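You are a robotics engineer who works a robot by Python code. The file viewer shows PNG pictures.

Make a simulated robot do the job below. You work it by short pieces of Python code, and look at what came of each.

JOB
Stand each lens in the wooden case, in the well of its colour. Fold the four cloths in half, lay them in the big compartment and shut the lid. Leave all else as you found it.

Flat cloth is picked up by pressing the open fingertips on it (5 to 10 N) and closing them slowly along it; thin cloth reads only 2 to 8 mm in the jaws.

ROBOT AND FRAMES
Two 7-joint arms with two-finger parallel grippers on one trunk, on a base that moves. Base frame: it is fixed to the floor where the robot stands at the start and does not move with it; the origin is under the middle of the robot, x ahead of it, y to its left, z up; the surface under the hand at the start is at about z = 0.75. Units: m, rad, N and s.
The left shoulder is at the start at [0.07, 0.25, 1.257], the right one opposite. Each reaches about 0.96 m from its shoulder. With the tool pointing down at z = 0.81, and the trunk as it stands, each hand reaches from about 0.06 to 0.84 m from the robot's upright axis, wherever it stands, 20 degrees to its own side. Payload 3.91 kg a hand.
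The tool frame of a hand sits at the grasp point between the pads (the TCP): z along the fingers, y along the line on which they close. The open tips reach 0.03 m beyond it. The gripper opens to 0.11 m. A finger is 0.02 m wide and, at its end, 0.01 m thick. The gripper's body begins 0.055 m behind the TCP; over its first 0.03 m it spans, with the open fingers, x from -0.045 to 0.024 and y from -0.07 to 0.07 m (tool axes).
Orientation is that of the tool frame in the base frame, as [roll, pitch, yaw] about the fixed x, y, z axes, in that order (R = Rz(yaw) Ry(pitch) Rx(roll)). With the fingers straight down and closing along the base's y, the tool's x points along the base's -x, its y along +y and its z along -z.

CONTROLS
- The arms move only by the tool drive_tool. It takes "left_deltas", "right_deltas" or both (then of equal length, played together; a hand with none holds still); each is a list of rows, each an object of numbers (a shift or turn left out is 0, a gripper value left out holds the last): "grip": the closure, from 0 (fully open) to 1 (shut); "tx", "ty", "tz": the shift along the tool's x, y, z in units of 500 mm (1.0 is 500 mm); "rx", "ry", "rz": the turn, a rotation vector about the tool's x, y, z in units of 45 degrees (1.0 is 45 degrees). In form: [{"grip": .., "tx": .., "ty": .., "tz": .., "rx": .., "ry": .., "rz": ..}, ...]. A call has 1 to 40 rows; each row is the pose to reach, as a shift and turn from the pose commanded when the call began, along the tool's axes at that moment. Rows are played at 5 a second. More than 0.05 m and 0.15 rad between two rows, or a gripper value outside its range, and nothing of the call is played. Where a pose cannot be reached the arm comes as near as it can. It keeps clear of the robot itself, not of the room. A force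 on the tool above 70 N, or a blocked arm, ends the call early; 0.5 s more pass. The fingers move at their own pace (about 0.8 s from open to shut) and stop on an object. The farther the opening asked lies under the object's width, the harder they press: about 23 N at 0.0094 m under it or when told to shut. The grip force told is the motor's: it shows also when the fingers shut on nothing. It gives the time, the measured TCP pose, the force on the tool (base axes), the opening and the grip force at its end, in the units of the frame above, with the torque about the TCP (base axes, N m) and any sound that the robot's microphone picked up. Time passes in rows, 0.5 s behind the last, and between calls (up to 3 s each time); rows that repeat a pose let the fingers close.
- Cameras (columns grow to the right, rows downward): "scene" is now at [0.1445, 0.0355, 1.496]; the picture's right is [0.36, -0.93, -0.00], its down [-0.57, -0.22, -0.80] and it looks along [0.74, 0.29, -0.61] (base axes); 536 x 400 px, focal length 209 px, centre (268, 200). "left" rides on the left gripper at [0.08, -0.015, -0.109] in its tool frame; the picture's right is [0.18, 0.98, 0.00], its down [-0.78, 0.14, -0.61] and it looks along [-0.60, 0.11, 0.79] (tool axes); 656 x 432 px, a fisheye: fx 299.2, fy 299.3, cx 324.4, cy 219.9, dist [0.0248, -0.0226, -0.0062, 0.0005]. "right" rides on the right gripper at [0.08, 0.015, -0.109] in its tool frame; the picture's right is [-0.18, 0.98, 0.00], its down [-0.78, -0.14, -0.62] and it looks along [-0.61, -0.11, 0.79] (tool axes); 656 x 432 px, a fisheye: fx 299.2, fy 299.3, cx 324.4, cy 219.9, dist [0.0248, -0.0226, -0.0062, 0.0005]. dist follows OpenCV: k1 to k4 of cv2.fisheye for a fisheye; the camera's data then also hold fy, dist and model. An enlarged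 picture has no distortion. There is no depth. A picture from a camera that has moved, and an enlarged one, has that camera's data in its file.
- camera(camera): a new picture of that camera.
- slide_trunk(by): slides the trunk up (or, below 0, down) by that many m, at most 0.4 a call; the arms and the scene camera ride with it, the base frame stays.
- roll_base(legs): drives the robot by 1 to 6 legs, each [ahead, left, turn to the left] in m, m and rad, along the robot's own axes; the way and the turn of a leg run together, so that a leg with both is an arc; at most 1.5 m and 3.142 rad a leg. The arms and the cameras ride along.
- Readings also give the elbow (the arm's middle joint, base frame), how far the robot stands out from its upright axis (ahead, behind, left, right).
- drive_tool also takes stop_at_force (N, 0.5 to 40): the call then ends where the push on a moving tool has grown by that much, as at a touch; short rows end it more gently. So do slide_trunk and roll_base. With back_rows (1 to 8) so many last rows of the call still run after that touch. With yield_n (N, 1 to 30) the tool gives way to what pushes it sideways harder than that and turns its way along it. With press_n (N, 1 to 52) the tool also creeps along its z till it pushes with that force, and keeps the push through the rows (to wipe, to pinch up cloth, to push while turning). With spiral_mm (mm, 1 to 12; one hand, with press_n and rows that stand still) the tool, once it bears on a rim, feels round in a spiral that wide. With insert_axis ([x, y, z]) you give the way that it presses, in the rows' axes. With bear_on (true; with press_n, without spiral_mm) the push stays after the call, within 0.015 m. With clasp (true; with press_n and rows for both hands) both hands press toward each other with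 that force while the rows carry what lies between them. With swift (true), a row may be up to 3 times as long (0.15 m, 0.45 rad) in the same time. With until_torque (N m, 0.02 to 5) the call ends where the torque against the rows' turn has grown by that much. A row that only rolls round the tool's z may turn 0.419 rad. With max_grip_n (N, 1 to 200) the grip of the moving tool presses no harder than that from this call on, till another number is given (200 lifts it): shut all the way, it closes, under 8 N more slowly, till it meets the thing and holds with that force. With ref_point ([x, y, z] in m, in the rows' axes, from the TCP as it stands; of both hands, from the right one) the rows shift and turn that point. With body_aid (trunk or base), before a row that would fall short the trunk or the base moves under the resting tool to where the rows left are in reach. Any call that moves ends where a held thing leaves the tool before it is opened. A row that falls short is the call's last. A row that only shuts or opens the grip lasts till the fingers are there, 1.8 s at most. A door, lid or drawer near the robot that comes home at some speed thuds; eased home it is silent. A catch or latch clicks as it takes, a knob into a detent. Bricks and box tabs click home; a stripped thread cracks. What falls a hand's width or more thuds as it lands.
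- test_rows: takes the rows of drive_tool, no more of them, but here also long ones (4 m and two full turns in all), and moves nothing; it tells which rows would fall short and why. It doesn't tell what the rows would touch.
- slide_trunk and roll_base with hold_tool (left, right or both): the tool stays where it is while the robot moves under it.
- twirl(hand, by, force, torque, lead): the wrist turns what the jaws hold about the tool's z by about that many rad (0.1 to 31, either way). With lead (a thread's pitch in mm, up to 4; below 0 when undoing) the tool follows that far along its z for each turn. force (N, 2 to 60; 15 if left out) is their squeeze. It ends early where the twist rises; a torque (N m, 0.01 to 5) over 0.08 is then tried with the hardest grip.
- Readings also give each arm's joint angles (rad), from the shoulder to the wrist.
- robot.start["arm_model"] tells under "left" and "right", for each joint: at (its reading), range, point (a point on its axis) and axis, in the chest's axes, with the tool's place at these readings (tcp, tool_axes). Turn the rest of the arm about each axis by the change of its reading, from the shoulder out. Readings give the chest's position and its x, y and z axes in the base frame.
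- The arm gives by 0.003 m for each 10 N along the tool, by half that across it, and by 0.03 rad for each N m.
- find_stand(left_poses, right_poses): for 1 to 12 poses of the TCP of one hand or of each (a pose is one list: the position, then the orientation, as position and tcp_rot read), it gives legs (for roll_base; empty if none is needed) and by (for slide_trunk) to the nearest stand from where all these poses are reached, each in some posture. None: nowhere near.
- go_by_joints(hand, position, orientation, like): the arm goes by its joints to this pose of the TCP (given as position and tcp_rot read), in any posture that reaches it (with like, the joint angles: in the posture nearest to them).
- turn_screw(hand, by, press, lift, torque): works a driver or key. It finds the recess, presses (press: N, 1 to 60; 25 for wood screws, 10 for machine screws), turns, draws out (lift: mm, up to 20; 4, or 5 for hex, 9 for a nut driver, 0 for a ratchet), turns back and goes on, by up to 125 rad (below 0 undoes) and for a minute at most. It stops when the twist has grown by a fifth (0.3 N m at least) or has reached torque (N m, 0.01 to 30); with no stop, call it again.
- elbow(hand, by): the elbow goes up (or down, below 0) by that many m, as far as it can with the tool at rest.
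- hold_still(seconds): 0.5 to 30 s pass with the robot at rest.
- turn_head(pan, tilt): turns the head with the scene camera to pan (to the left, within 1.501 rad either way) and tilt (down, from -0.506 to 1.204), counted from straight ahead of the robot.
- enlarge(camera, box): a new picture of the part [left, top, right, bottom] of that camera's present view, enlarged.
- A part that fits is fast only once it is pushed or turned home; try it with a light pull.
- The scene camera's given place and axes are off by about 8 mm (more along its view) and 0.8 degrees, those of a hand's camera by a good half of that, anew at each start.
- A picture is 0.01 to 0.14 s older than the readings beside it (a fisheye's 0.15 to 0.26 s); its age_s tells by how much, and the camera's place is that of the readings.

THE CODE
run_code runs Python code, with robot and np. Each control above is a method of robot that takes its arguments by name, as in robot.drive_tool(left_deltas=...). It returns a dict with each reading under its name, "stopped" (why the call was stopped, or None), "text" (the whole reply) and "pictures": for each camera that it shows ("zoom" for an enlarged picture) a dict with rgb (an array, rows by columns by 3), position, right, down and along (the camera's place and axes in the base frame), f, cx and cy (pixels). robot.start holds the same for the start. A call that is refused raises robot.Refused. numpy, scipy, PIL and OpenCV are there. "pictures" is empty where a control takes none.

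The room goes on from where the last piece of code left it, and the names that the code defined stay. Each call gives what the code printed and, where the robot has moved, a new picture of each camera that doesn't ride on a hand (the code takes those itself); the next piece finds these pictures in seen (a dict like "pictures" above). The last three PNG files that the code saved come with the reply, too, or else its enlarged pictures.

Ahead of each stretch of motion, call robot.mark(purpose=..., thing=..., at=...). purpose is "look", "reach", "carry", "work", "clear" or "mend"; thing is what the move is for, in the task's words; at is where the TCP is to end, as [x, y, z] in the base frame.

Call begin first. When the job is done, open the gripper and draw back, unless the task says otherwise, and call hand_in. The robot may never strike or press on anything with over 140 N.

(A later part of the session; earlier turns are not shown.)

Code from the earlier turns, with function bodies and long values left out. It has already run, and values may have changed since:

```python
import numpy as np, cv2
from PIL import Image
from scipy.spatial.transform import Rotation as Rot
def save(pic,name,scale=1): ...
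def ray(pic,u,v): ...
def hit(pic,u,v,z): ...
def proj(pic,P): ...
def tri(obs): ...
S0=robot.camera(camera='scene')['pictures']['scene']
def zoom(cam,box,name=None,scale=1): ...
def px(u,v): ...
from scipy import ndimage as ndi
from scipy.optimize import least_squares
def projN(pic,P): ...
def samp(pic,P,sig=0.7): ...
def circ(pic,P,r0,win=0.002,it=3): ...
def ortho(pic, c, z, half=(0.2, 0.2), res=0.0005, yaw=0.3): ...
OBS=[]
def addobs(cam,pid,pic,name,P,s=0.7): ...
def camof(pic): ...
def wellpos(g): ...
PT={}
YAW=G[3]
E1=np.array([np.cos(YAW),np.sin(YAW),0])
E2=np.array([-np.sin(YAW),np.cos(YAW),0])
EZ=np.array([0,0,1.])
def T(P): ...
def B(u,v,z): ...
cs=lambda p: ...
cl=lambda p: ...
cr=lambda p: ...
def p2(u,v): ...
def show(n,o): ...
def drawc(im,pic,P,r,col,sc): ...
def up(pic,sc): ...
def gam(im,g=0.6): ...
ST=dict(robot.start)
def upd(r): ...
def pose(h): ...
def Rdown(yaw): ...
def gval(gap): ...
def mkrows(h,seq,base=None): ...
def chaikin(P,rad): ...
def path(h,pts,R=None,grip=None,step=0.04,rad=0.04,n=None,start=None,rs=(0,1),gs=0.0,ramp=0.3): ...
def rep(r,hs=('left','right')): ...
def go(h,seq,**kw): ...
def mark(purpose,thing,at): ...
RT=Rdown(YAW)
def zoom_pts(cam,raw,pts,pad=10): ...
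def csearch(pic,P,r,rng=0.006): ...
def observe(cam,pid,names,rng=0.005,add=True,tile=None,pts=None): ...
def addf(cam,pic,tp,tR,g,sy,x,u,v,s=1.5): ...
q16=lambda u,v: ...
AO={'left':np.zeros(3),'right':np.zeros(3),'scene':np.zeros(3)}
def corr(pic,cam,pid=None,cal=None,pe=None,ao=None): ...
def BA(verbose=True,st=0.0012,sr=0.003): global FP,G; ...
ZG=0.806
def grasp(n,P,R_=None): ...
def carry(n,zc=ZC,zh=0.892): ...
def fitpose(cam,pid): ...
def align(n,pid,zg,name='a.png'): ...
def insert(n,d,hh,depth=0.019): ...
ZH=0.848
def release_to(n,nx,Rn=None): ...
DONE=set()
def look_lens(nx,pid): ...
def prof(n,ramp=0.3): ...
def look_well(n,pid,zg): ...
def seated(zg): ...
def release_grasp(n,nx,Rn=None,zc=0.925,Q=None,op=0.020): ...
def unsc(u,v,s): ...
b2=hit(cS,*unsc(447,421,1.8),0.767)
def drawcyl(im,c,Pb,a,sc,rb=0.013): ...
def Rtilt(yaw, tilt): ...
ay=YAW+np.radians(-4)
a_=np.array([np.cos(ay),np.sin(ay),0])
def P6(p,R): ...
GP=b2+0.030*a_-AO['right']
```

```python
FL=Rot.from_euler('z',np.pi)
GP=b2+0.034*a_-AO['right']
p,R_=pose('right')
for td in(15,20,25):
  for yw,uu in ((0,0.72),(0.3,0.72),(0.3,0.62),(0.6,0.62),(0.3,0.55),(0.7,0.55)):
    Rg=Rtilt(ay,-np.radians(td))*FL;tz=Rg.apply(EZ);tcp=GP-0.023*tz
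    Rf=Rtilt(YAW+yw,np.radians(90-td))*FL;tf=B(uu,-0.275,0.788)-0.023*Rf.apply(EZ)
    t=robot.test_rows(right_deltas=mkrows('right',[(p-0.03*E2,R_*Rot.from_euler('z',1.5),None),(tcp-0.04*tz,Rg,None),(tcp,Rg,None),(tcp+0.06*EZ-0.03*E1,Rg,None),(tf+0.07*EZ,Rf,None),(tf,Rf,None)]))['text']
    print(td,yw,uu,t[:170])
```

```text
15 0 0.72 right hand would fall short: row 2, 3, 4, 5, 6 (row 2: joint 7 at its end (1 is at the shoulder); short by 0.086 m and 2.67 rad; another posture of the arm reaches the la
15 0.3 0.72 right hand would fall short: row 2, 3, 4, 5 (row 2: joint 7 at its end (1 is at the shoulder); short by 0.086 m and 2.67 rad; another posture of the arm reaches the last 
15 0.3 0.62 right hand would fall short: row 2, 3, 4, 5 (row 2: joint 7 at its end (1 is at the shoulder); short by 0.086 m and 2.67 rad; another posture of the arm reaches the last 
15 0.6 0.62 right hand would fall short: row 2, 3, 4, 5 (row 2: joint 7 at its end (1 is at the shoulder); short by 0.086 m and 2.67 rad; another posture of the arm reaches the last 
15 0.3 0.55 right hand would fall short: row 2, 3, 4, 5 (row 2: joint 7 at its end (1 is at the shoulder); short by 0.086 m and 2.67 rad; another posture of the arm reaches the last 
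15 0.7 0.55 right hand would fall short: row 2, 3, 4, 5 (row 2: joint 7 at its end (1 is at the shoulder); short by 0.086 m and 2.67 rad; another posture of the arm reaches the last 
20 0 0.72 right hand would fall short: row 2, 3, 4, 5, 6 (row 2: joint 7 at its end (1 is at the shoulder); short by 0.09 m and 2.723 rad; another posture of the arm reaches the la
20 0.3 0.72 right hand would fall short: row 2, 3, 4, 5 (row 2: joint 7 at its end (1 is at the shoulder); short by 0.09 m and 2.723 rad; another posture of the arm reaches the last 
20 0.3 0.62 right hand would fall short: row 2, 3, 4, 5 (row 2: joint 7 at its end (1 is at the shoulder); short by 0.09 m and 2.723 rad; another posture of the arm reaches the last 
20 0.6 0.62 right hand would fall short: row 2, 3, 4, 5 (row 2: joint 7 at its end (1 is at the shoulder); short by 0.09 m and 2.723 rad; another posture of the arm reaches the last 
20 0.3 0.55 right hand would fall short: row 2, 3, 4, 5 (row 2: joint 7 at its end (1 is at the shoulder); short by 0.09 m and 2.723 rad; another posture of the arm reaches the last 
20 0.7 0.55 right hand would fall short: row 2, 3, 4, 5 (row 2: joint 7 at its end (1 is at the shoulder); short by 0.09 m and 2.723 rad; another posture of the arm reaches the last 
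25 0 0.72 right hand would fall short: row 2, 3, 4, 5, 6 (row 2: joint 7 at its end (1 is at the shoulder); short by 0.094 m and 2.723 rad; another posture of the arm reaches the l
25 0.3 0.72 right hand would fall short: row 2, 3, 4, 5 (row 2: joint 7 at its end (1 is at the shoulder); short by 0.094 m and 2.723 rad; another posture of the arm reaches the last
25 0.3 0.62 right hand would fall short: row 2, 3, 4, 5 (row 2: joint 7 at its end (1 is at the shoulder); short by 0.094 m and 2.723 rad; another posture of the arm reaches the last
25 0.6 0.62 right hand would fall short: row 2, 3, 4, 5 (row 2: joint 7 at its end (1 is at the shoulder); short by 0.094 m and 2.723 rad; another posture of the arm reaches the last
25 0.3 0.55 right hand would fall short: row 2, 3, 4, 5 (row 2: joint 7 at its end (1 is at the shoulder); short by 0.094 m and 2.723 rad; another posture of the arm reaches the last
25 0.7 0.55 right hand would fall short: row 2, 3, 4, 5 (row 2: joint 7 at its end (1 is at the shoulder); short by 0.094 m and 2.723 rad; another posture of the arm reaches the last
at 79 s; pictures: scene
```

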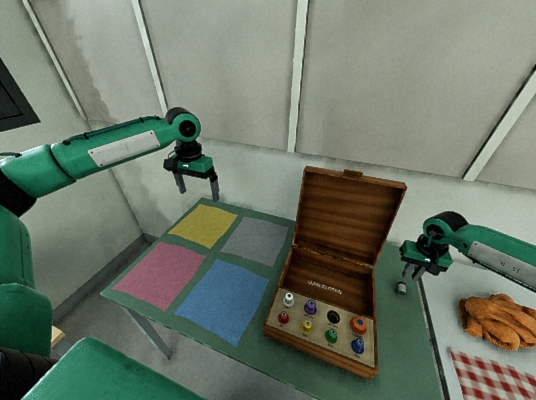

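```python
def mkrows(h,seq,base=None):
    p0,R0_=base or pose(h);rows=[];prev=np.zeros(3)
    for p,R,g in seq:
        d=R0_.inv().apply(np.array(p)-p0)/0.5;rv=(R0_.inv()*R).as_rotvec();an=np.linalg.norm(rv)
        if an>1e-6:
            alt=rv/an*(an-2*np.pi)
            if np.linalg.norm(alt-prev)<np.linalg.norm(rv-prev): rv=alt
        prev=rv;rv=rv/(np.pi/4)
        row=dict(tx=d[0],ty=d[1],tz=d[2],rx=rv[0],ry=rv[1],rz=rv[2])
        if g is not None: row['grip']=g
        rows.append({k_:float(v) for k_,v in row.items()})
    return rows
p,R_=pose('right')
for td in(15,22):
  for yw,uu in ((0,0.72),(0.3,0.72),(0.3,0.62),(0.6,0.62),(0.7,0.55)):
    Rg=Rtilt(ay,-np.radians(td))*FL;tz=Rg.apply(EZ);tcp=GP-0.023*tz
    Rf=Rtilt(YAW+yw,np.radians(90-td))*FL;tf=B(uu,-0.275,0.788)-0.023*Rf.apply(EZ)
    t=robot.test_rows(right_deltas=mkrows('right',[(p-0.03*E2,R_*Rot.from_euler('z',1.5),None),(p-0.03*E2,R_*Rot.from_euler('z',2.8),None),(tcp-0.04*tz,Rg,None),(tcp,Rg,None),(tcp+0.06*EZ-0.03*E1,Rg,None),(tf+0.07*EZ,Rf,None),(tf,Rf,None)]))['text']
    print(td,yw,uu,t[:170])
```

```text
15 0 0.72 right hand would fall short: row 6, 7 (row 6: joint 5 at its end (1 is at the shoulder); short by 0.021 m and 0.663 rad; another posture of the arm reaches the last pose;
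15 0.3 0.72 every row is in reach
15 0.3 0.62 every row is in reach
15 0.6 0.62 every row is in reach
15 0.7 0.55 every row is in reach
22 0 0.72 right hand would fall short: row 3, 4, 6, 7 (row 3: joint 4 at its end (1 is at the shoulder); short by 0.017 m and 0.07 rad; another posture of the arm reaches the last 
22 0.3 0.72 right hand would fall short: row 3, 4 (row 3: joint 4 at its end (1 is at the shoulder); short by 0.017 m and 0.07 rad; another posture of the arm reaches the last pose; 
22 0.3 0.62 right hand would fall short: row 3, 4 (row 3: joint 4 at its end (1 is at the shoulder); short by 0.017 m and 0.07 rad; another posture of the arm reaches the last pose; 
22 0.6 0.62 right hand would fall short: row 3, 4 (row 3: joint 4 at its end (1 is at the shoulder); short by 0.017 m and 0.07 rad; another posture of the arm reaches the last pose; 
22 0.7 0.55 right hand would fall short: row 3, 4 (row 3: joint 4 at its end (1 is at the shoulder); short by 0.017 m and 0.07 rad; another posture of the arm reaches the last pose;
at 79 s; pictures: scene
```

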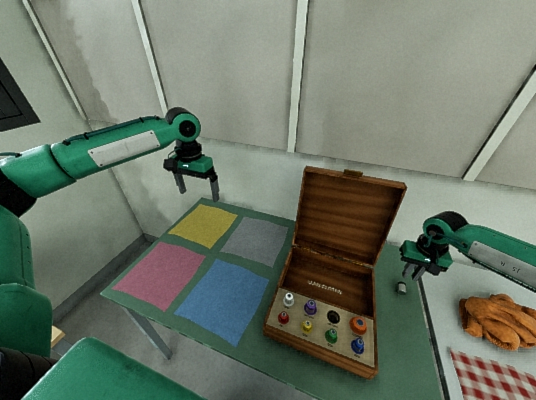

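```python
td=np.radians(14)
Rg=Rtilt(ay,-td)*FL;tz=Rg.apply(EZ);tcp=GP-0.023*tz;pre=tcp-0.035*tz
p,R_=pose('right')
n=24;ss=prof(n,0.2)
C=chaikin([p,B(0.715,-0.31,0.92),B(0.77,-0.315,0.88),pre],0.04);L=np.r_[0,np.cumsum(np.linalg.norm(np.diff(C,axis=0),axis=1))]
Rres=(Rtilt(YAW,0).inv()*R_).as_rotvec()
seq=[]
for s in ss:
    sp=s**1.4;q=np.array([np.interp(sp*L[-1],L,C[:,i]) for i in range(3)])
    seq.append((q,Rtilt(YAW+(ay-YAW)*s,-td*s**2)*Rot.from_euler('z',np.pi*s)*Rot.from_rotvec(Rres*(1-s)),gval(0.055)))
mx=max((a[1].inv()*b[1]).magnitude() for a,b in zip(seq,seq[1:]));print(mx)
t=robot.test_rows(right_deltas=mkrows('right',seq))['text'];print(t)
if t.startswith('every'):
    mark('mend','black lens',tcp)
    r=go('right',seq,swift=bool(mx>0.148))
    zr=zoom('right',[240,110,430,280],'a.png',1.3)
```

```text
0.16403797407217127
every row is in reach
t 84.8 stopped None
right T [ 0.7989 -0.3083  0.8229] rot [3.14  0.243 0.23 ] F [-0.2, 0.0, 0.0] gap 0.0548 0.0 elb [ 0.4941 -0.3667  1.1309]
  | right joints allow a turn about the tool's z of: [2.618, -3.142]
at 85 s; pictures: scene, a.png
```

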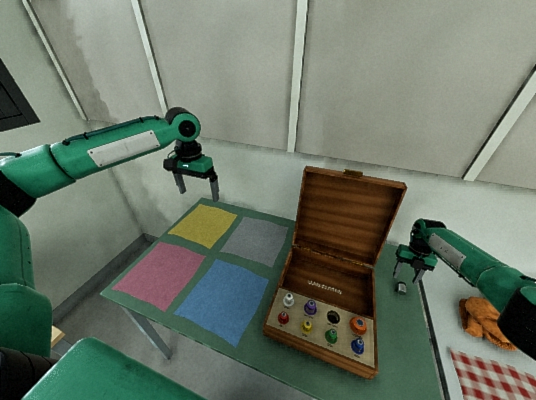

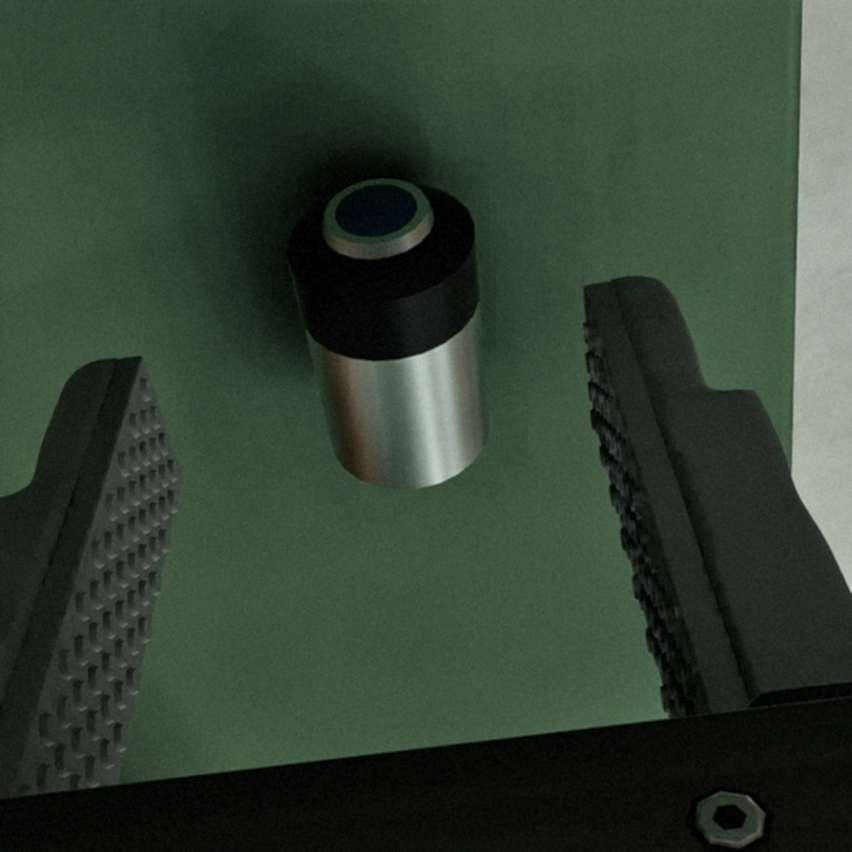

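```python
cR=corr(zr,'right',ao=np.zeros(3))
zsn=zoom('scene',[370,255,440,320]);cS=corr(zsn,'scene','scene1')
top=hit(cR,*unsc(376,208,1.3),0.7665)
def cylpt(Pb,a,s_,r_,an):
    e=np.cross(a,EZ);e/=np.linalg.norm(e);f_=np.cross(e,a);return Pb+a*s_+r_*(np.cos(an)[:,None]*e+np.sin(an)[:,None]*f_)
an=np.linspace(0,2*np.pi,720)
pts_b=[(332,448),(350,472),(400,488),(450,479),(478,455),(487,430)];pts_h=[(312,335),(340,354),(378,360),(430,350),(468,326),(480,305)];pts_g=[(335,213),(376,184),(417,207),(376,236)]
def f(x):
    a=np.array([np.cos(x[3]),np.sin(x[3]),0]);r=[]
    for pts,s_,r_ in((pts_b,0,0.013),(pts_h,x[4],0.0135),(pts_g,0.046,0.0058)):
        uv=projN(cR,cylpt(x[:3],a,s_,r_,an))
        for u,v in pts: r.append(np.min(np.linalg.norm(uv-unsc(u,v,1.3),axis=1)))
    return np.r_[r,(x[2]-0.7665)/0.001]
s=least_squares(f,np.r_[top-0.046*a_,ay,0.03],x_scale=[.001,.001,.001,.02,.001],diff_step=None)
print(T(s.x[:3]),np.degrees(s.x[3]-YAW),s.x[4],s.fun)
Pb=s.x[:3];ay=s.x[3];a_=np.array([np.cos(ay),np.sin(ay),0])
im=gam(up(zr,1.3)).copy();drawcyl(im,cR,Pb,a_,1.3);Image.fromarray(im).save('a.png')
```

```text
[ 0.7521 -0.3055  0.765 ] -7.198094856009264 0.02952336514300228 [ 1.7325  0.7748  1.9902  0.2032  0.1317  0.5852  0.3066  0.186   0.6465
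  0.5197  1.2305  1.5525  0.9375  0.6151  0.7616  1.3333 -1.5163]
at 85 s; pictures: a.png
```

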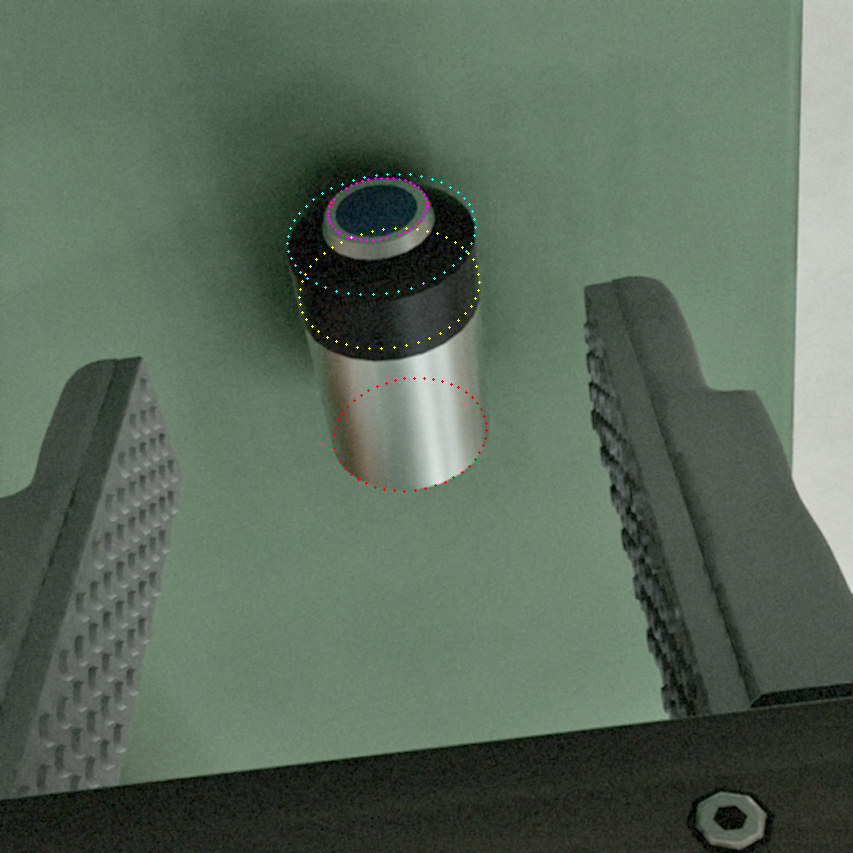

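```python
Rg=Rtilt(ay,-td)*FL;tz=Rg.apply(EZ);GP=Pb+0.033*a_;GP[2]=0.7655;tcp=GP-0.0225*tz
mark('mend','black lens',tcp)
r=go('right',path('right',[tcp],Rg,None,step=0.012)+[(tcp,Rg,gval(0.012))]*4)
zr=zoom('right',[240,110,430,280],'a.png',1.3)
p,R_=pose('right');foot_t=R_.inv().apply(np.array([Pb[0],Pb[1],0.7655])-p);ax_t=R_.inv().apply(a_);print(foot_t,ax_t)
yw=0.45
Rf=Rtilt(YAW+yw,np.pi/2-td)*FL;print(Rf.apply(ax_t))
foot=B(0.62,-0.275,0.7535);tf=foot-Rf.apply(foot_t)
n=22;ss=prof(n,0.25)
C=chaikin([p,p+0.07*EZ-0.01*E1,tf+0.085*EZ,tf+0.014*EZ],0.05);L=np.r_[0,np.cumsum(np.linalg.norm(np.diff(C,axis=0),axis=1))]
Rres=(Rg.inv()*R_).as_rotvec();seq=[]
for s in ss:
    q=np.array([np.interp(s*L[-1],L,C[:,i]) for i in range(3)]);a=np.clip((s-0.08)/0.82,0,1)
    seq.append((q,Rtilt(ay+(YAW+yw-ay)*a**0.8,-td+np.pi/2*a)*FL*Rot.from_rotvec(Rres*(1-s)),None))
print(max((a[1].inv()*b[1]).magnitude() for a,b in zip(seq,seq[1:])))
print(robot.test_rows(right_deltas=mkrows('right',seq+[(tf,Rf,None)]))['text'])
```

```text
t 87.5 stopped None
right T [ 0.7907 -0.3107  0.7869] rot [3.138 0.246 0.183] F [-0.4, 0.0, 1.3] gap 0.0257 23.2 elb [ 0.4908 -0.3538  1.1119]
  | right joints allow a turn about the tool's z of: [2.618, -3.142]
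[-0.0325 -0.0006  0.0302] [ 0.9699  0.0059 -0.2435]
[ 0.0028 -0.0054  1.    ]
0.12180675972864352
every row is in reach
at 88 s; pictures: scene, a.png
```

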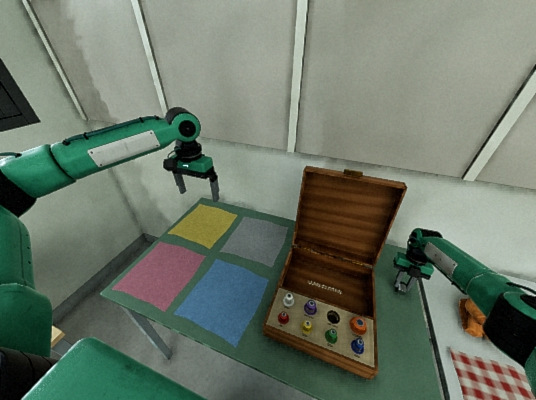

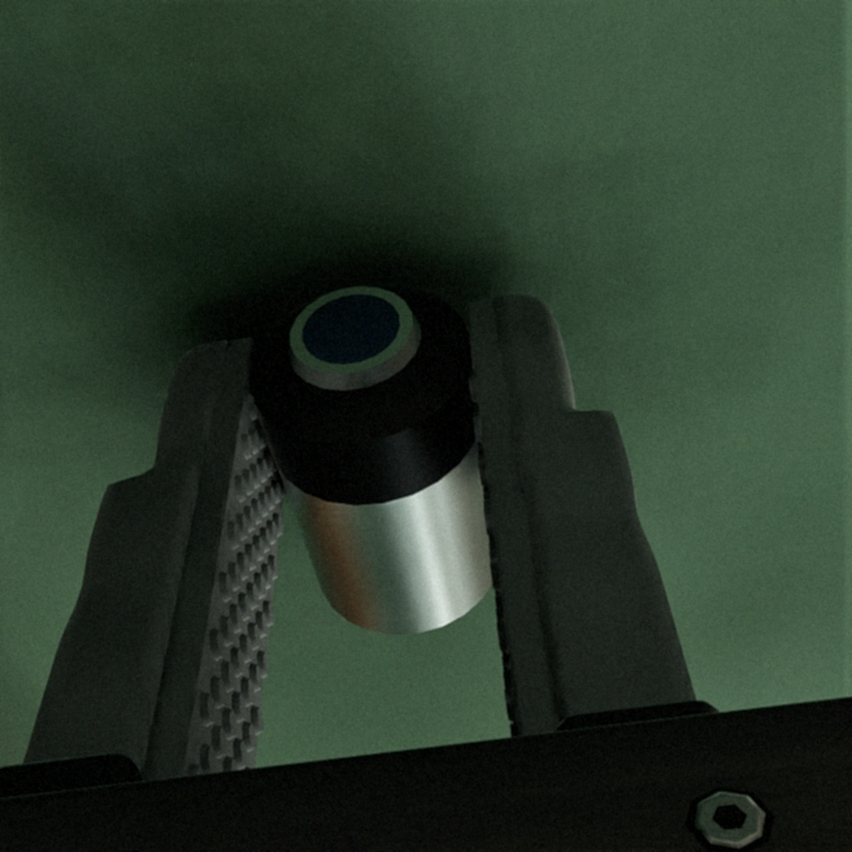

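```python
mark('mend','black lens',tf)
r=go('right',seq)
zr=zoom('right',[240,110,430,280],'a.png',1.2);zsn=zoom('scene',[360,280,480,390],'b.png',1.8);print(r['right_joint angles'])
```

```text
t 93.5 stopped None
right T [ 0.6006 -0.2838  0.8058] rot [-3.115 -1.328  0.723] F [0.1, -0.1, 0.0] gap 0.0257 23.0 elb [ 0.1041 -0.5105  0.9451]
  | right joints allow a turn about the tool's z of: [4.363, -3.316]
[-0.14, 0.696, -0.396, 1.784, -2.728, 0.033, 0.168]
at 94 s; pictures: scene, a.png, b.png
```

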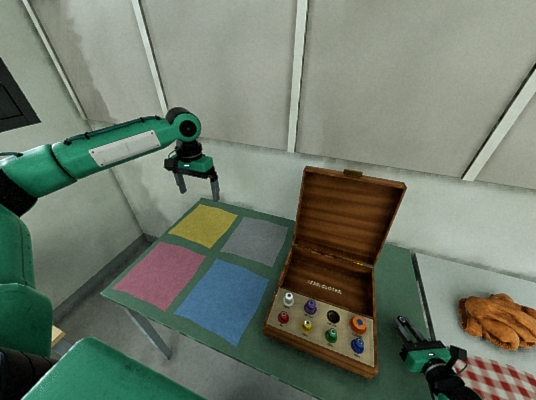

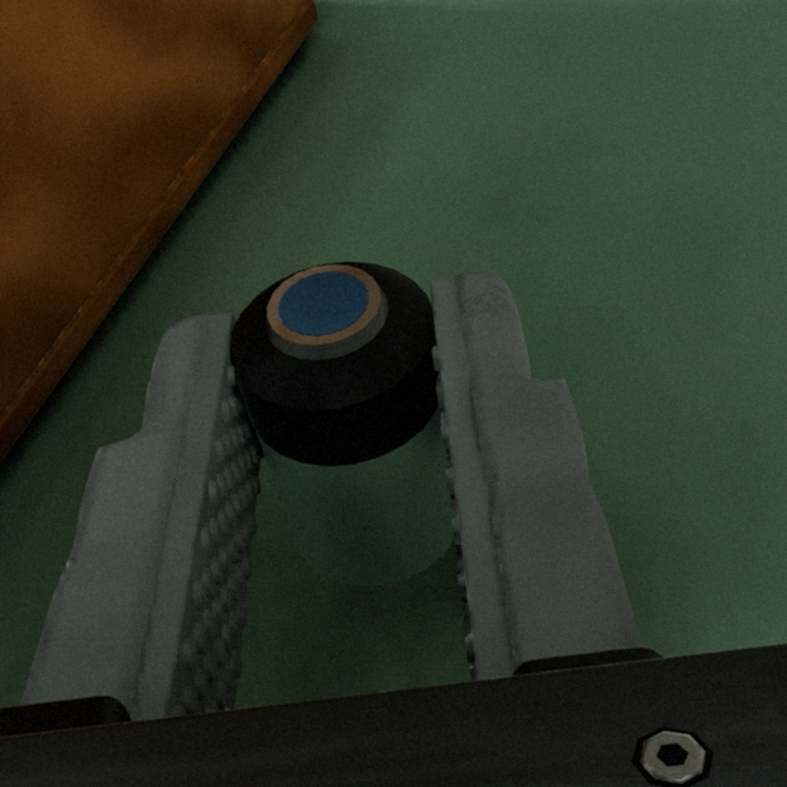

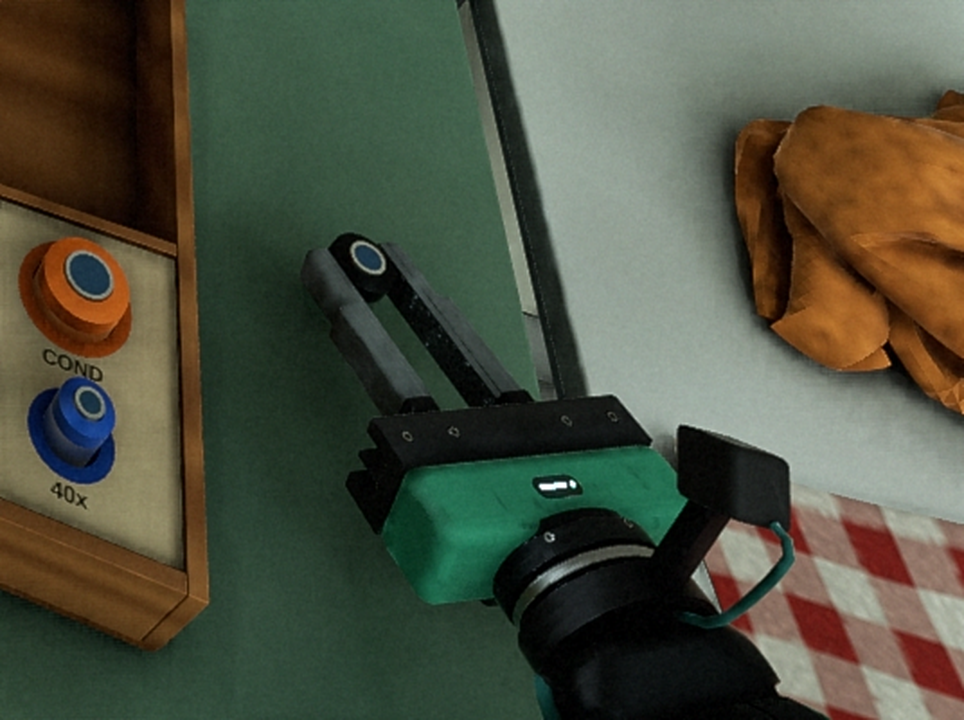

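```python
p,R_=pose('right')
r=go('right',[(p-z*EZ,R_,None) for z in (0.005,0.010,0.014,0.018)],stop_at_force=4)
p,R_=pose('right');print(T(p+R_.apply(foot_t)),R_.apply(ax_t),r['right_moment'])
foot=p+R_.apply(foot_t)
for nm,Rn in(('flip',Rtilt(YAW+0.3,0)*FL),('plain',RT)):
    Q=np.array([foot[0],foot[1],ZG]);Wq=PT['Wblack'].copy();Wq[2]=0.862
    mid=[(p+0.05*EZ,R_,None),(Q+0.07*EZ,Rtilt(YAW+0.3,0.6)*FL,None)]
    if nm=='plain': mid+=[(Q+0.07*EZ,Rtilt(YAW+0.2,0.1)*Rot.from_euler('z',1.6),None)]
    print(nm,robot.test_rows(right_deltas=mkrows('right',mid+[(Q+0.06*EZ,Rn,None),(Q,Rn,None),(Q+0.13*EZ,Rn,None),(Wq+0.08*EZ,Rn,None),(Wq,Rn,None)]))['text'])
```

```text
t 95.1 stopped stopped in row 4 (right hand): the force on the tool changed by as much as was asked; the commanded pose now lies on the row's line, as far along as the tool got
right T [ 0.6006 -0.2844  0.7896] rot [-3.115 -1.328  0.723] F [0.1, 0.2, 0.5] gap 0.0257 23.2 elb [ 0.1073 -0.5072  0.942 ]
  | right joints allow a turn about the tool's z of: [6.283, -3.316]
  | stopped in row 4 (right hand): the force on the tool changed by as much as was asked; the commanded pose now lies on the row's line, as far along as the tool got
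[ 0.6197 -0.2743  0.7508] [ 0.006  -0.0112  0.9999] [-0.04, 0.01, -0.01]
flip every row is in reach
plain every row is in reach
at 95 s; pictures: scene
```

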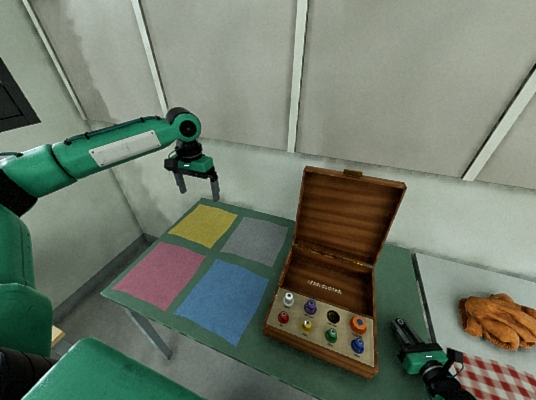

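```python
p,R_=pose('right');g1=gval(0.052)
Rn=Rtilt(YAW+0.15,0)*FL;Q=np.array([foot[0],foot[1],ZH])
n=16;ss=prof(n,0.25)
C=chaikin([p,p+0.055*EZ,Q+0.02*EZ,Q],0.02);L=np.r_[0,np.cumsum(np.linalg.norm(np.diff(C,axis=0),axis=1))]
rv=(Rn*R_.inv()).as_rotvec();seq=[(p,R_,g1)]*2+[(p+0.008*EZ,R_,g1),(p+0.022*EZ,R_,g1)]
for s in ss:
    q=np.array([np.interp(0.022+s*(L[-1]-0.022),L,C[:,i]) for i in range(3)]);seq.append((q,Rot.from_rotvec(rv*s)*R_,g1))
print(max((a[1].inv()*b[1]).magnitude() for a,b in zip(seq,seq[1:])))
t=robot.test_rows(right_deltas=mkrows('right',seq))['text'];print(t)
if t.startswith('every'):
    mark('mend','black lens',[Q[0],Q[1],ZG]);r=go('right',seq);print(r['right_joint angles'])
    PT['Lblack']=np.array([foot[0],foot[1],0.7995])
    OBS[:]=[o for o in OBS if o[3]!='Lblack']
    _,os_=observe('scene','scene1',['Lblack'],add=False,rng=0.008,tile='b.png')
    raw,o=observe('right','r_bk3',['Lblack'],add=False,rng=0.008);save(raw,'a.png',1.3)
    print(T(os_['Lblack']),T(o['Lblack']))
```

```text
0.10881213894469471
every row is in reach
t 99.8 stopped None
right T [ 0.6193 -0.2736  0.8483] rot [ 3.136 -0.005  0.455] F [-0.1, 0.0, 0.3] gap 0.0517 0.1 elb [ 0.3127 -0.4773  0.9739]
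  | right joints allow a turn about the tool's z of: [2.793, -3.665]
[0.529, 0.606, -0.644, 1.724, -2.356, 1.782, 0.476]
Lblack d [-2.6575  1.0536] r 1.002 e 0.039 True
Lblack d [0.0328 0.6645] r 1.0 e 0.021 True
[ 0.617  -0.2733  0.7995] [ 0.6197 -0.2736  0.7995]
at 100 s; pictures: scene, b.png, a.png
```

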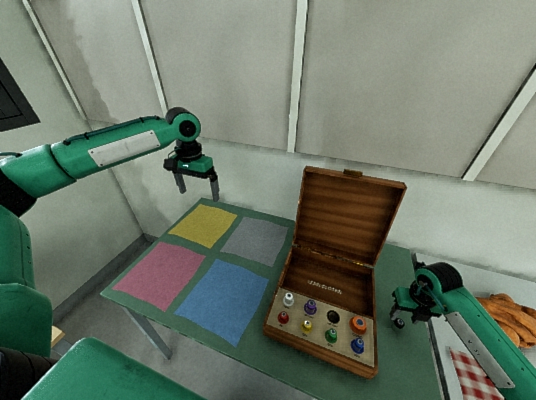

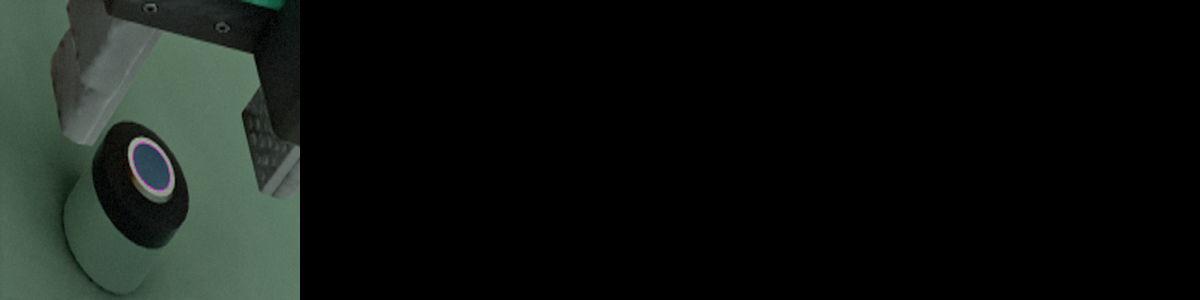

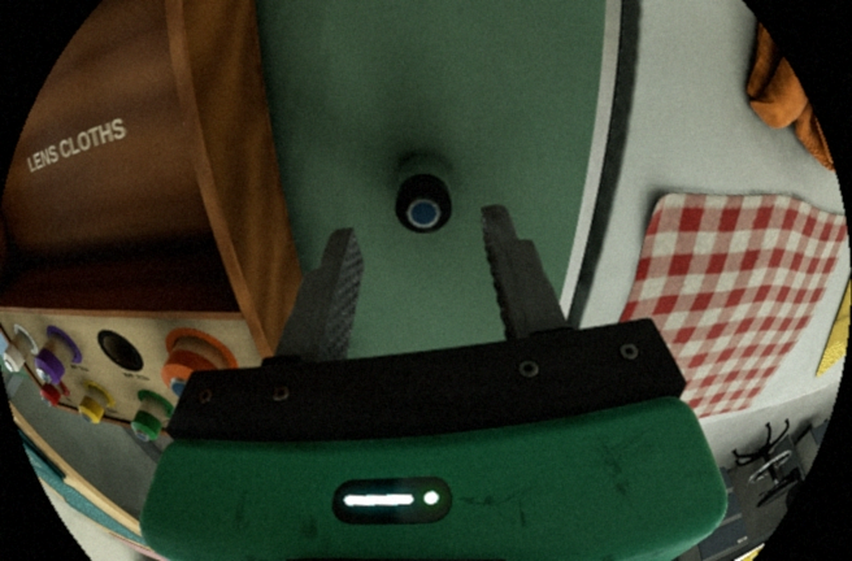

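```python
Pq=o['Lblack']-AO['right']
ok=grasp('black',Pq,Rn);zg=pose('right')[0][2]
if ok:
    p,_=pose('right');Q=PT['Wblack']-AO['right'];Q[2]=0.888
    mark('carry','black lens',[Q[0],Q[1],0.862])
    r=go('right',path('right',[[p[0],p[1],0.935],[Q[0],Q[1],0.935],Q],Rtilt(YAW,0)*FL,None,rad=[0.05,0.03],step=0.028))
    if r['stopped'] is None:
        observe('right','r_bk4',['Wblack'],rng=0.005)
        d,hh=align('black','r_bk4',zg)
```

```text
t 101.7 stopped None
right T [ 0.6202 -0.2754  0.806 ] rot [-3.138  0.002  0.457] F [0.0, 0.0, 0.0] gap 0.0257 20.7 elb [ 0.31   -0.4827  0.9773]
  | right joints allow a turn about the tool's z of: [2.967, -3.665]
t 105.6 stopped None
right T [ 0.547  -0.0692  0.8878] rot [3.14  0.003 0.3  ] F [0.1, 0.0, -0.4] gap 0.0257 20.8 elb [ 0.4296 -0.4216  1.0457]
  | right joints allow a turn about the tool's z of: [1.92, -4.538]
Wblack d [ 3.5061 -1.109 ] r 0.988 e 0.051 True
pose [-0.0024  0.0001  0.0011  0.      0.0036 -0.0002] cost 1.93
top [ 0.5438 -0.0664  0.8824] r 1.0014436906773885 2.9291378806145605e-05 in tool [-0.0002 -0.0004  0.0074]
offset mm [ 0.9134 -1.8983] bottom over plate 0.01161328584964716
at 106 s; pictures: scene, a.png
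```

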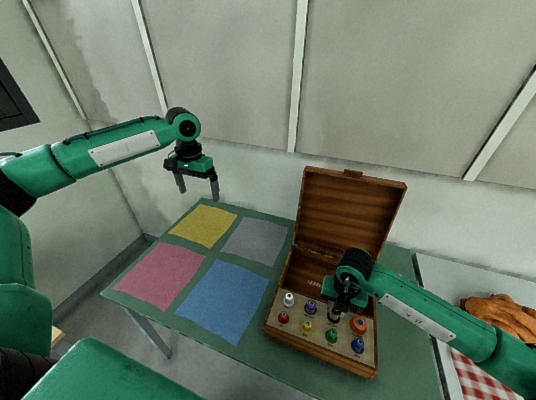

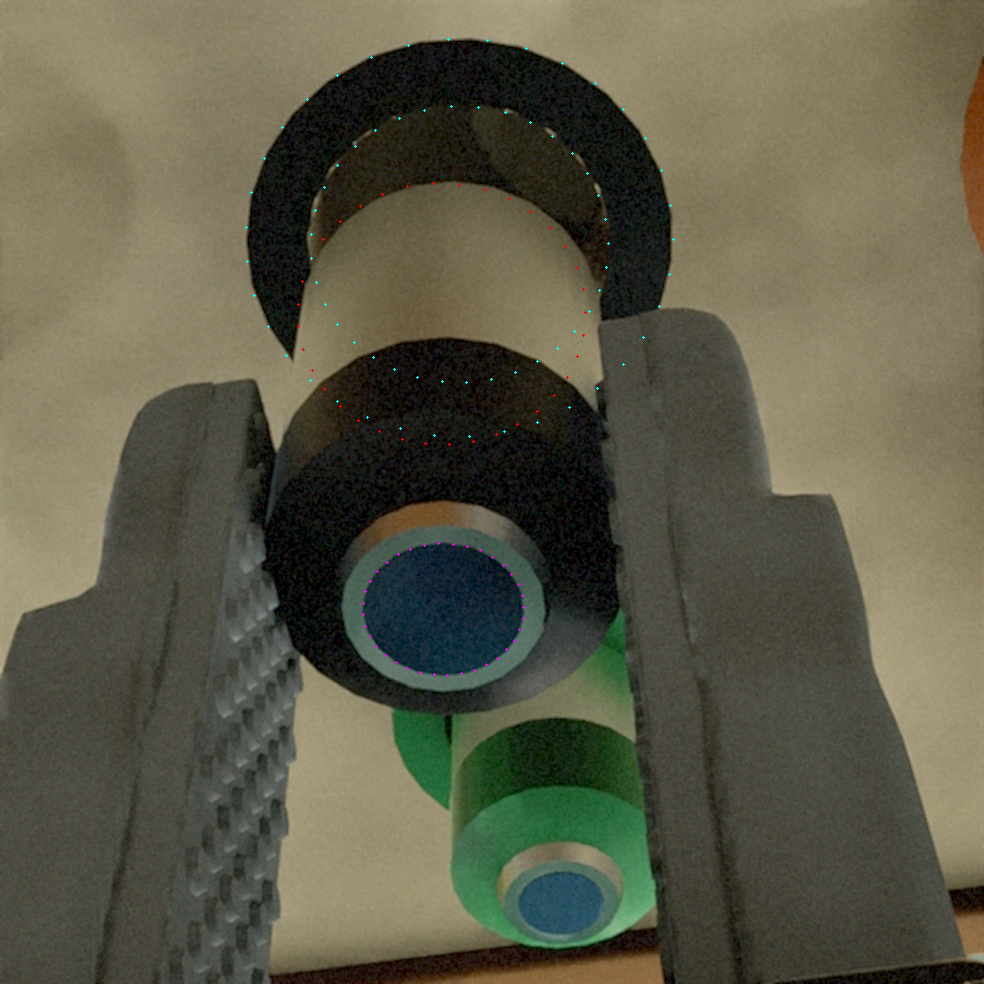

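```python
s=insert('black',d-0.0002*E1,hh);print(seated(zg))
```

```text
t 107.8 stopped stopped in row 7 (right hand): the force on the tool changed by as much as was asked; the commanded pose now lies on the row's line, as far along as the tool got
right T [ 0.5475 -0.0713  0.8609] rot [3.141 0.003 0.3  ] F [-0.1, 1.3, -0.8] gap 0.0257 21.0 elb [ 0.422  -0.4226  1.0372]
  | right joints allow a turn about the tool's z of: [2.094, -4.538]
  | stopped in row 7 (right hand): the force on the tool changed by as much as was asked; the commanded pose now lies on the row's line, as far along as the tool got
sunk 0.015286714150352876 moment [0.04, 0.02, 0.0]
True
at 108 s; pictures: scene
```

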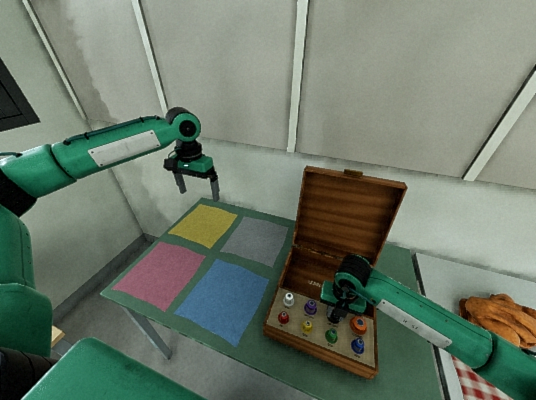

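```python
DONE.add('black')
zc1=zoom('scene',[95,190,305,350]);zl=zoom('scene',[0,190,200,400],'b.png',1.6)
ZT=0.7535
def grid_ortho(c,u0,u1,v0,v1,z,res=0.0007,name=None,g=0.8):
    a=np.arange(u1,u0,-res);b=np.arange(v1,v0,-res)
    P=a[:,None,None]*E1+b[None,:,None]*E2+z*EZ
    im=gam(np.clip(samp(c,P,0),0,255).astype(np.uint8),g).copy();raw=im.copy()
    for u in np.arange(np.ceil(u0/0.05)*0.05,u1,0.05):
        y=int(round((u1-u)/res));cv2.line(im,(0,y),(12,y),(255,255,255),1);cv2.putText(im,'%.2f'%u,(14,y+4),0,0.4,(255,255,255))
        for v in np.arange(np.ceil(v0/0.05)*0.05,v1,0.05): cv2.circle(im,(int(round((v1-v)/res)),y),1,(255,255,255),-1)
    for v in np.arange(np.ceil(v0/0.05)*0.05,v1,0.05):
        x=int(round((v1-v)/res));cv2.putText(im,'%.2f'%v,(x-14,12),0,0.4,(255,255,255))
    if name: Image.fromarray(im).save(name)
    return raw,a,b
raw,aa,bb=grid_ortho(corr(zc1,'scene','scene1'),0.34,1.0,0.14,0.78,ZT+0.001,name='a.png')
from scipy.ndimage import label
def cloth_outline(raw,aa,bb,seed,tol=0.075):
    f=cv2.GaussianBlur(raw.astype(np.float32),(0,0),2.5);ch=f/f.sum(-1,keepdims=True)
    i=np.argmin(abs(aa-seed[0]));j=np.argmin(abs(bb-seed[1]));ref=np.median(ch[i-30:i+30,j-30:j+30].reshape(-1,3),0)
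    i2=np.argmin(abs(aa-0.665));tab=np.median(ch[i2-5:i2+5].reshape(-1,3),0)
    m=np.linalg.norm(ch-ref,axis=-1)<np.linalg.norm(ch-tab,axis=-1)
    m&=(abs(aa-seed[0])<0.148)[:,None]&(abs(bb-seed[1])<0.143)[None,:]
    m=ndi.binary_opening(m,iterations=3);lb,_=label(m);m=ndi.binary_fill_holes(lb==lb[i,j])
    return m
CL={}
for n,seed in dict(blue=(0.515,0.315),pink=(0.52,0.605),gray=(0.82,0.31),yellow=(0.82,0.6)).items():
    m=cloth_outline(raw,aa,bb,seed);ii,jj=np.nonzero(m);U=aa[ii];V=bb[jj];cu,cv_=U.mean(),V.mean()
    cor=[(round(U[k_],4),round(V[k_],4)) for k_ in (np.argmin(U+V),np.argmin(U-V),np.argmax(U+V),np.argmax(U-V))]
    mids=[]
    for dv in(-0.1,0,0.1):
        s_=abs(V-cv_-dv)<0.01;mids.append((U[s_].min(),U[s_].max(),(U[s_].min()+U[s_].max())/2))
    s_=abs(U-cu)<0.01
    CL[n]=dict(c=(cu,cv_),cor=cor,mids=mids,vr=(V[s_].min(),V[s_].max()))
    print(n,np.round([cu,cv_],4),np.array(cor).tolist(),'\n',np.round(mids,4).tolist(),np.round(CL[n]['vr'],4))
```

```text
code48:19: RuntimeWarning: invalid value encountered in divide
  f=cv2.GaussianBlur(raw.astype(np.float32),(0,0),2.5);ch=f/f.sum(-1,keepdims=True)
blue [0.5217 0.3054] [[0.3889, 0.1913], [0.4015, 0.4405], [0.6507, 0.4223], [0.6367, 0.1787]] 
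 [[0.3854, 0.6381, 0.5117], [0.3966, 0.6514, 0.524], [0.4015, 0.6507, 0.5261]] [0.1752 0.4321]
pink [0.5223 0.5949] [[0.3966, 0.472], [0.3938, 0.7219], [0.6423, 0.7198], [0.6458, 0.4762]] 
 [[0.3952, 0.6458, 0.5205], [0.398, 0.6521, 0.525], [0.3931, 0.6437, 0.5184]] [0.4657 0.7205]
gray [0.8205 0.3055] [[0.6962, 0.1829], [0.6906, 0.4314], [0.9405, 0.43], [0.9433, 0.1871]] 
 [[0.6927, 0.944, 0.8183], [0.6962, 0.9517, 0.8239], [0.6906, 0.9419, 0.8162]] [0.1766 0.4307]
yellow [0.8212 0.5945] [[0.6899, 0.4776], [0.6997, 0.7275], [0.9482, 0.7128], [0.9391, 0.4713]] 
 [[0.6864, 0.9405, 0.8134], [0.6955, 0.9531, 0.8243], [0.6976, 0.9482, 0.8229]] [0.4643 0.7219]
at 108 s; pictures: b.png, a.png
```

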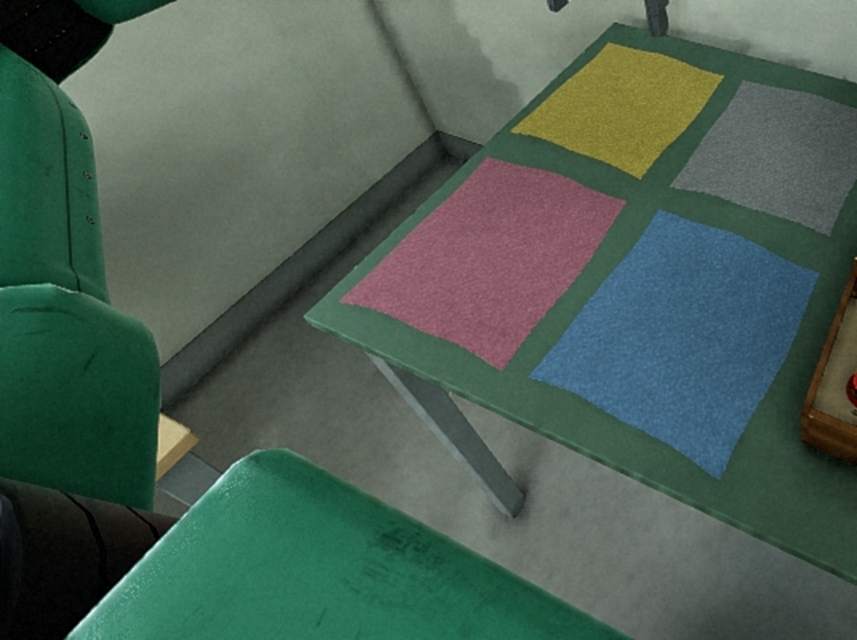

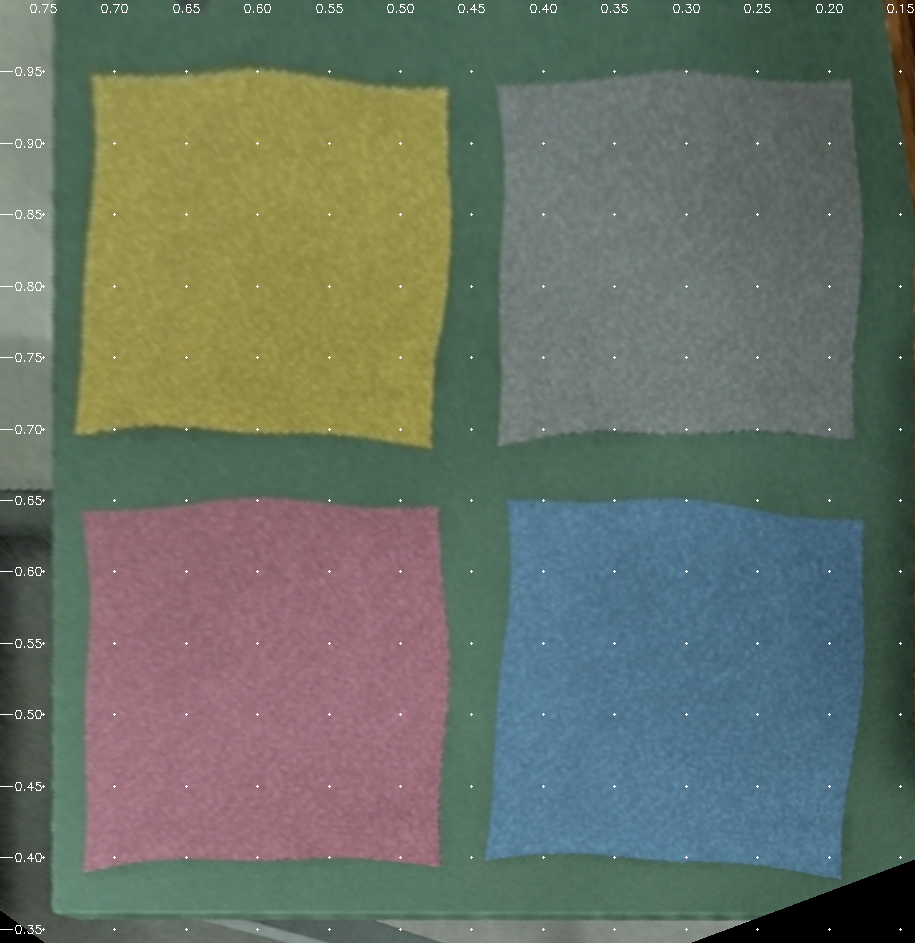

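```python
c=corr(zl,'scene','scene1')
for z in(0.45,0.6,0.75,0.9): print(z,T(hit(c,*unsc(198,437,1.6),z)))
print('leg foot',T(hit(c,*unsc(514,514,1.6),0)),'wall base',T(hit(c,*unsc(170,405,1.6),0)))
rr=robot.camera(camera='right')['pictures']['right'];save(rr,'a.png',1.5)
rl=robot.camera(camera='left')['pictures']['left'];save(rl,'b.png',1.5)
zz=zoom('left',[480,0,656,200],'c.png',1.3)
```

```text
0.45 [0.2429 1.0061 0.45  ]
0.6 [0.2361 0.8659 0.6   ]
0.75 [0.2293 0.7257 0.75  ]
0.9 [0.2225 0.5854 0.9   ]
leg foot [0.387 0.711 0.   ] wall base [0.284  1.5508 0.    ]
at 108 s; pictures: a.png, b.png, c.png
```

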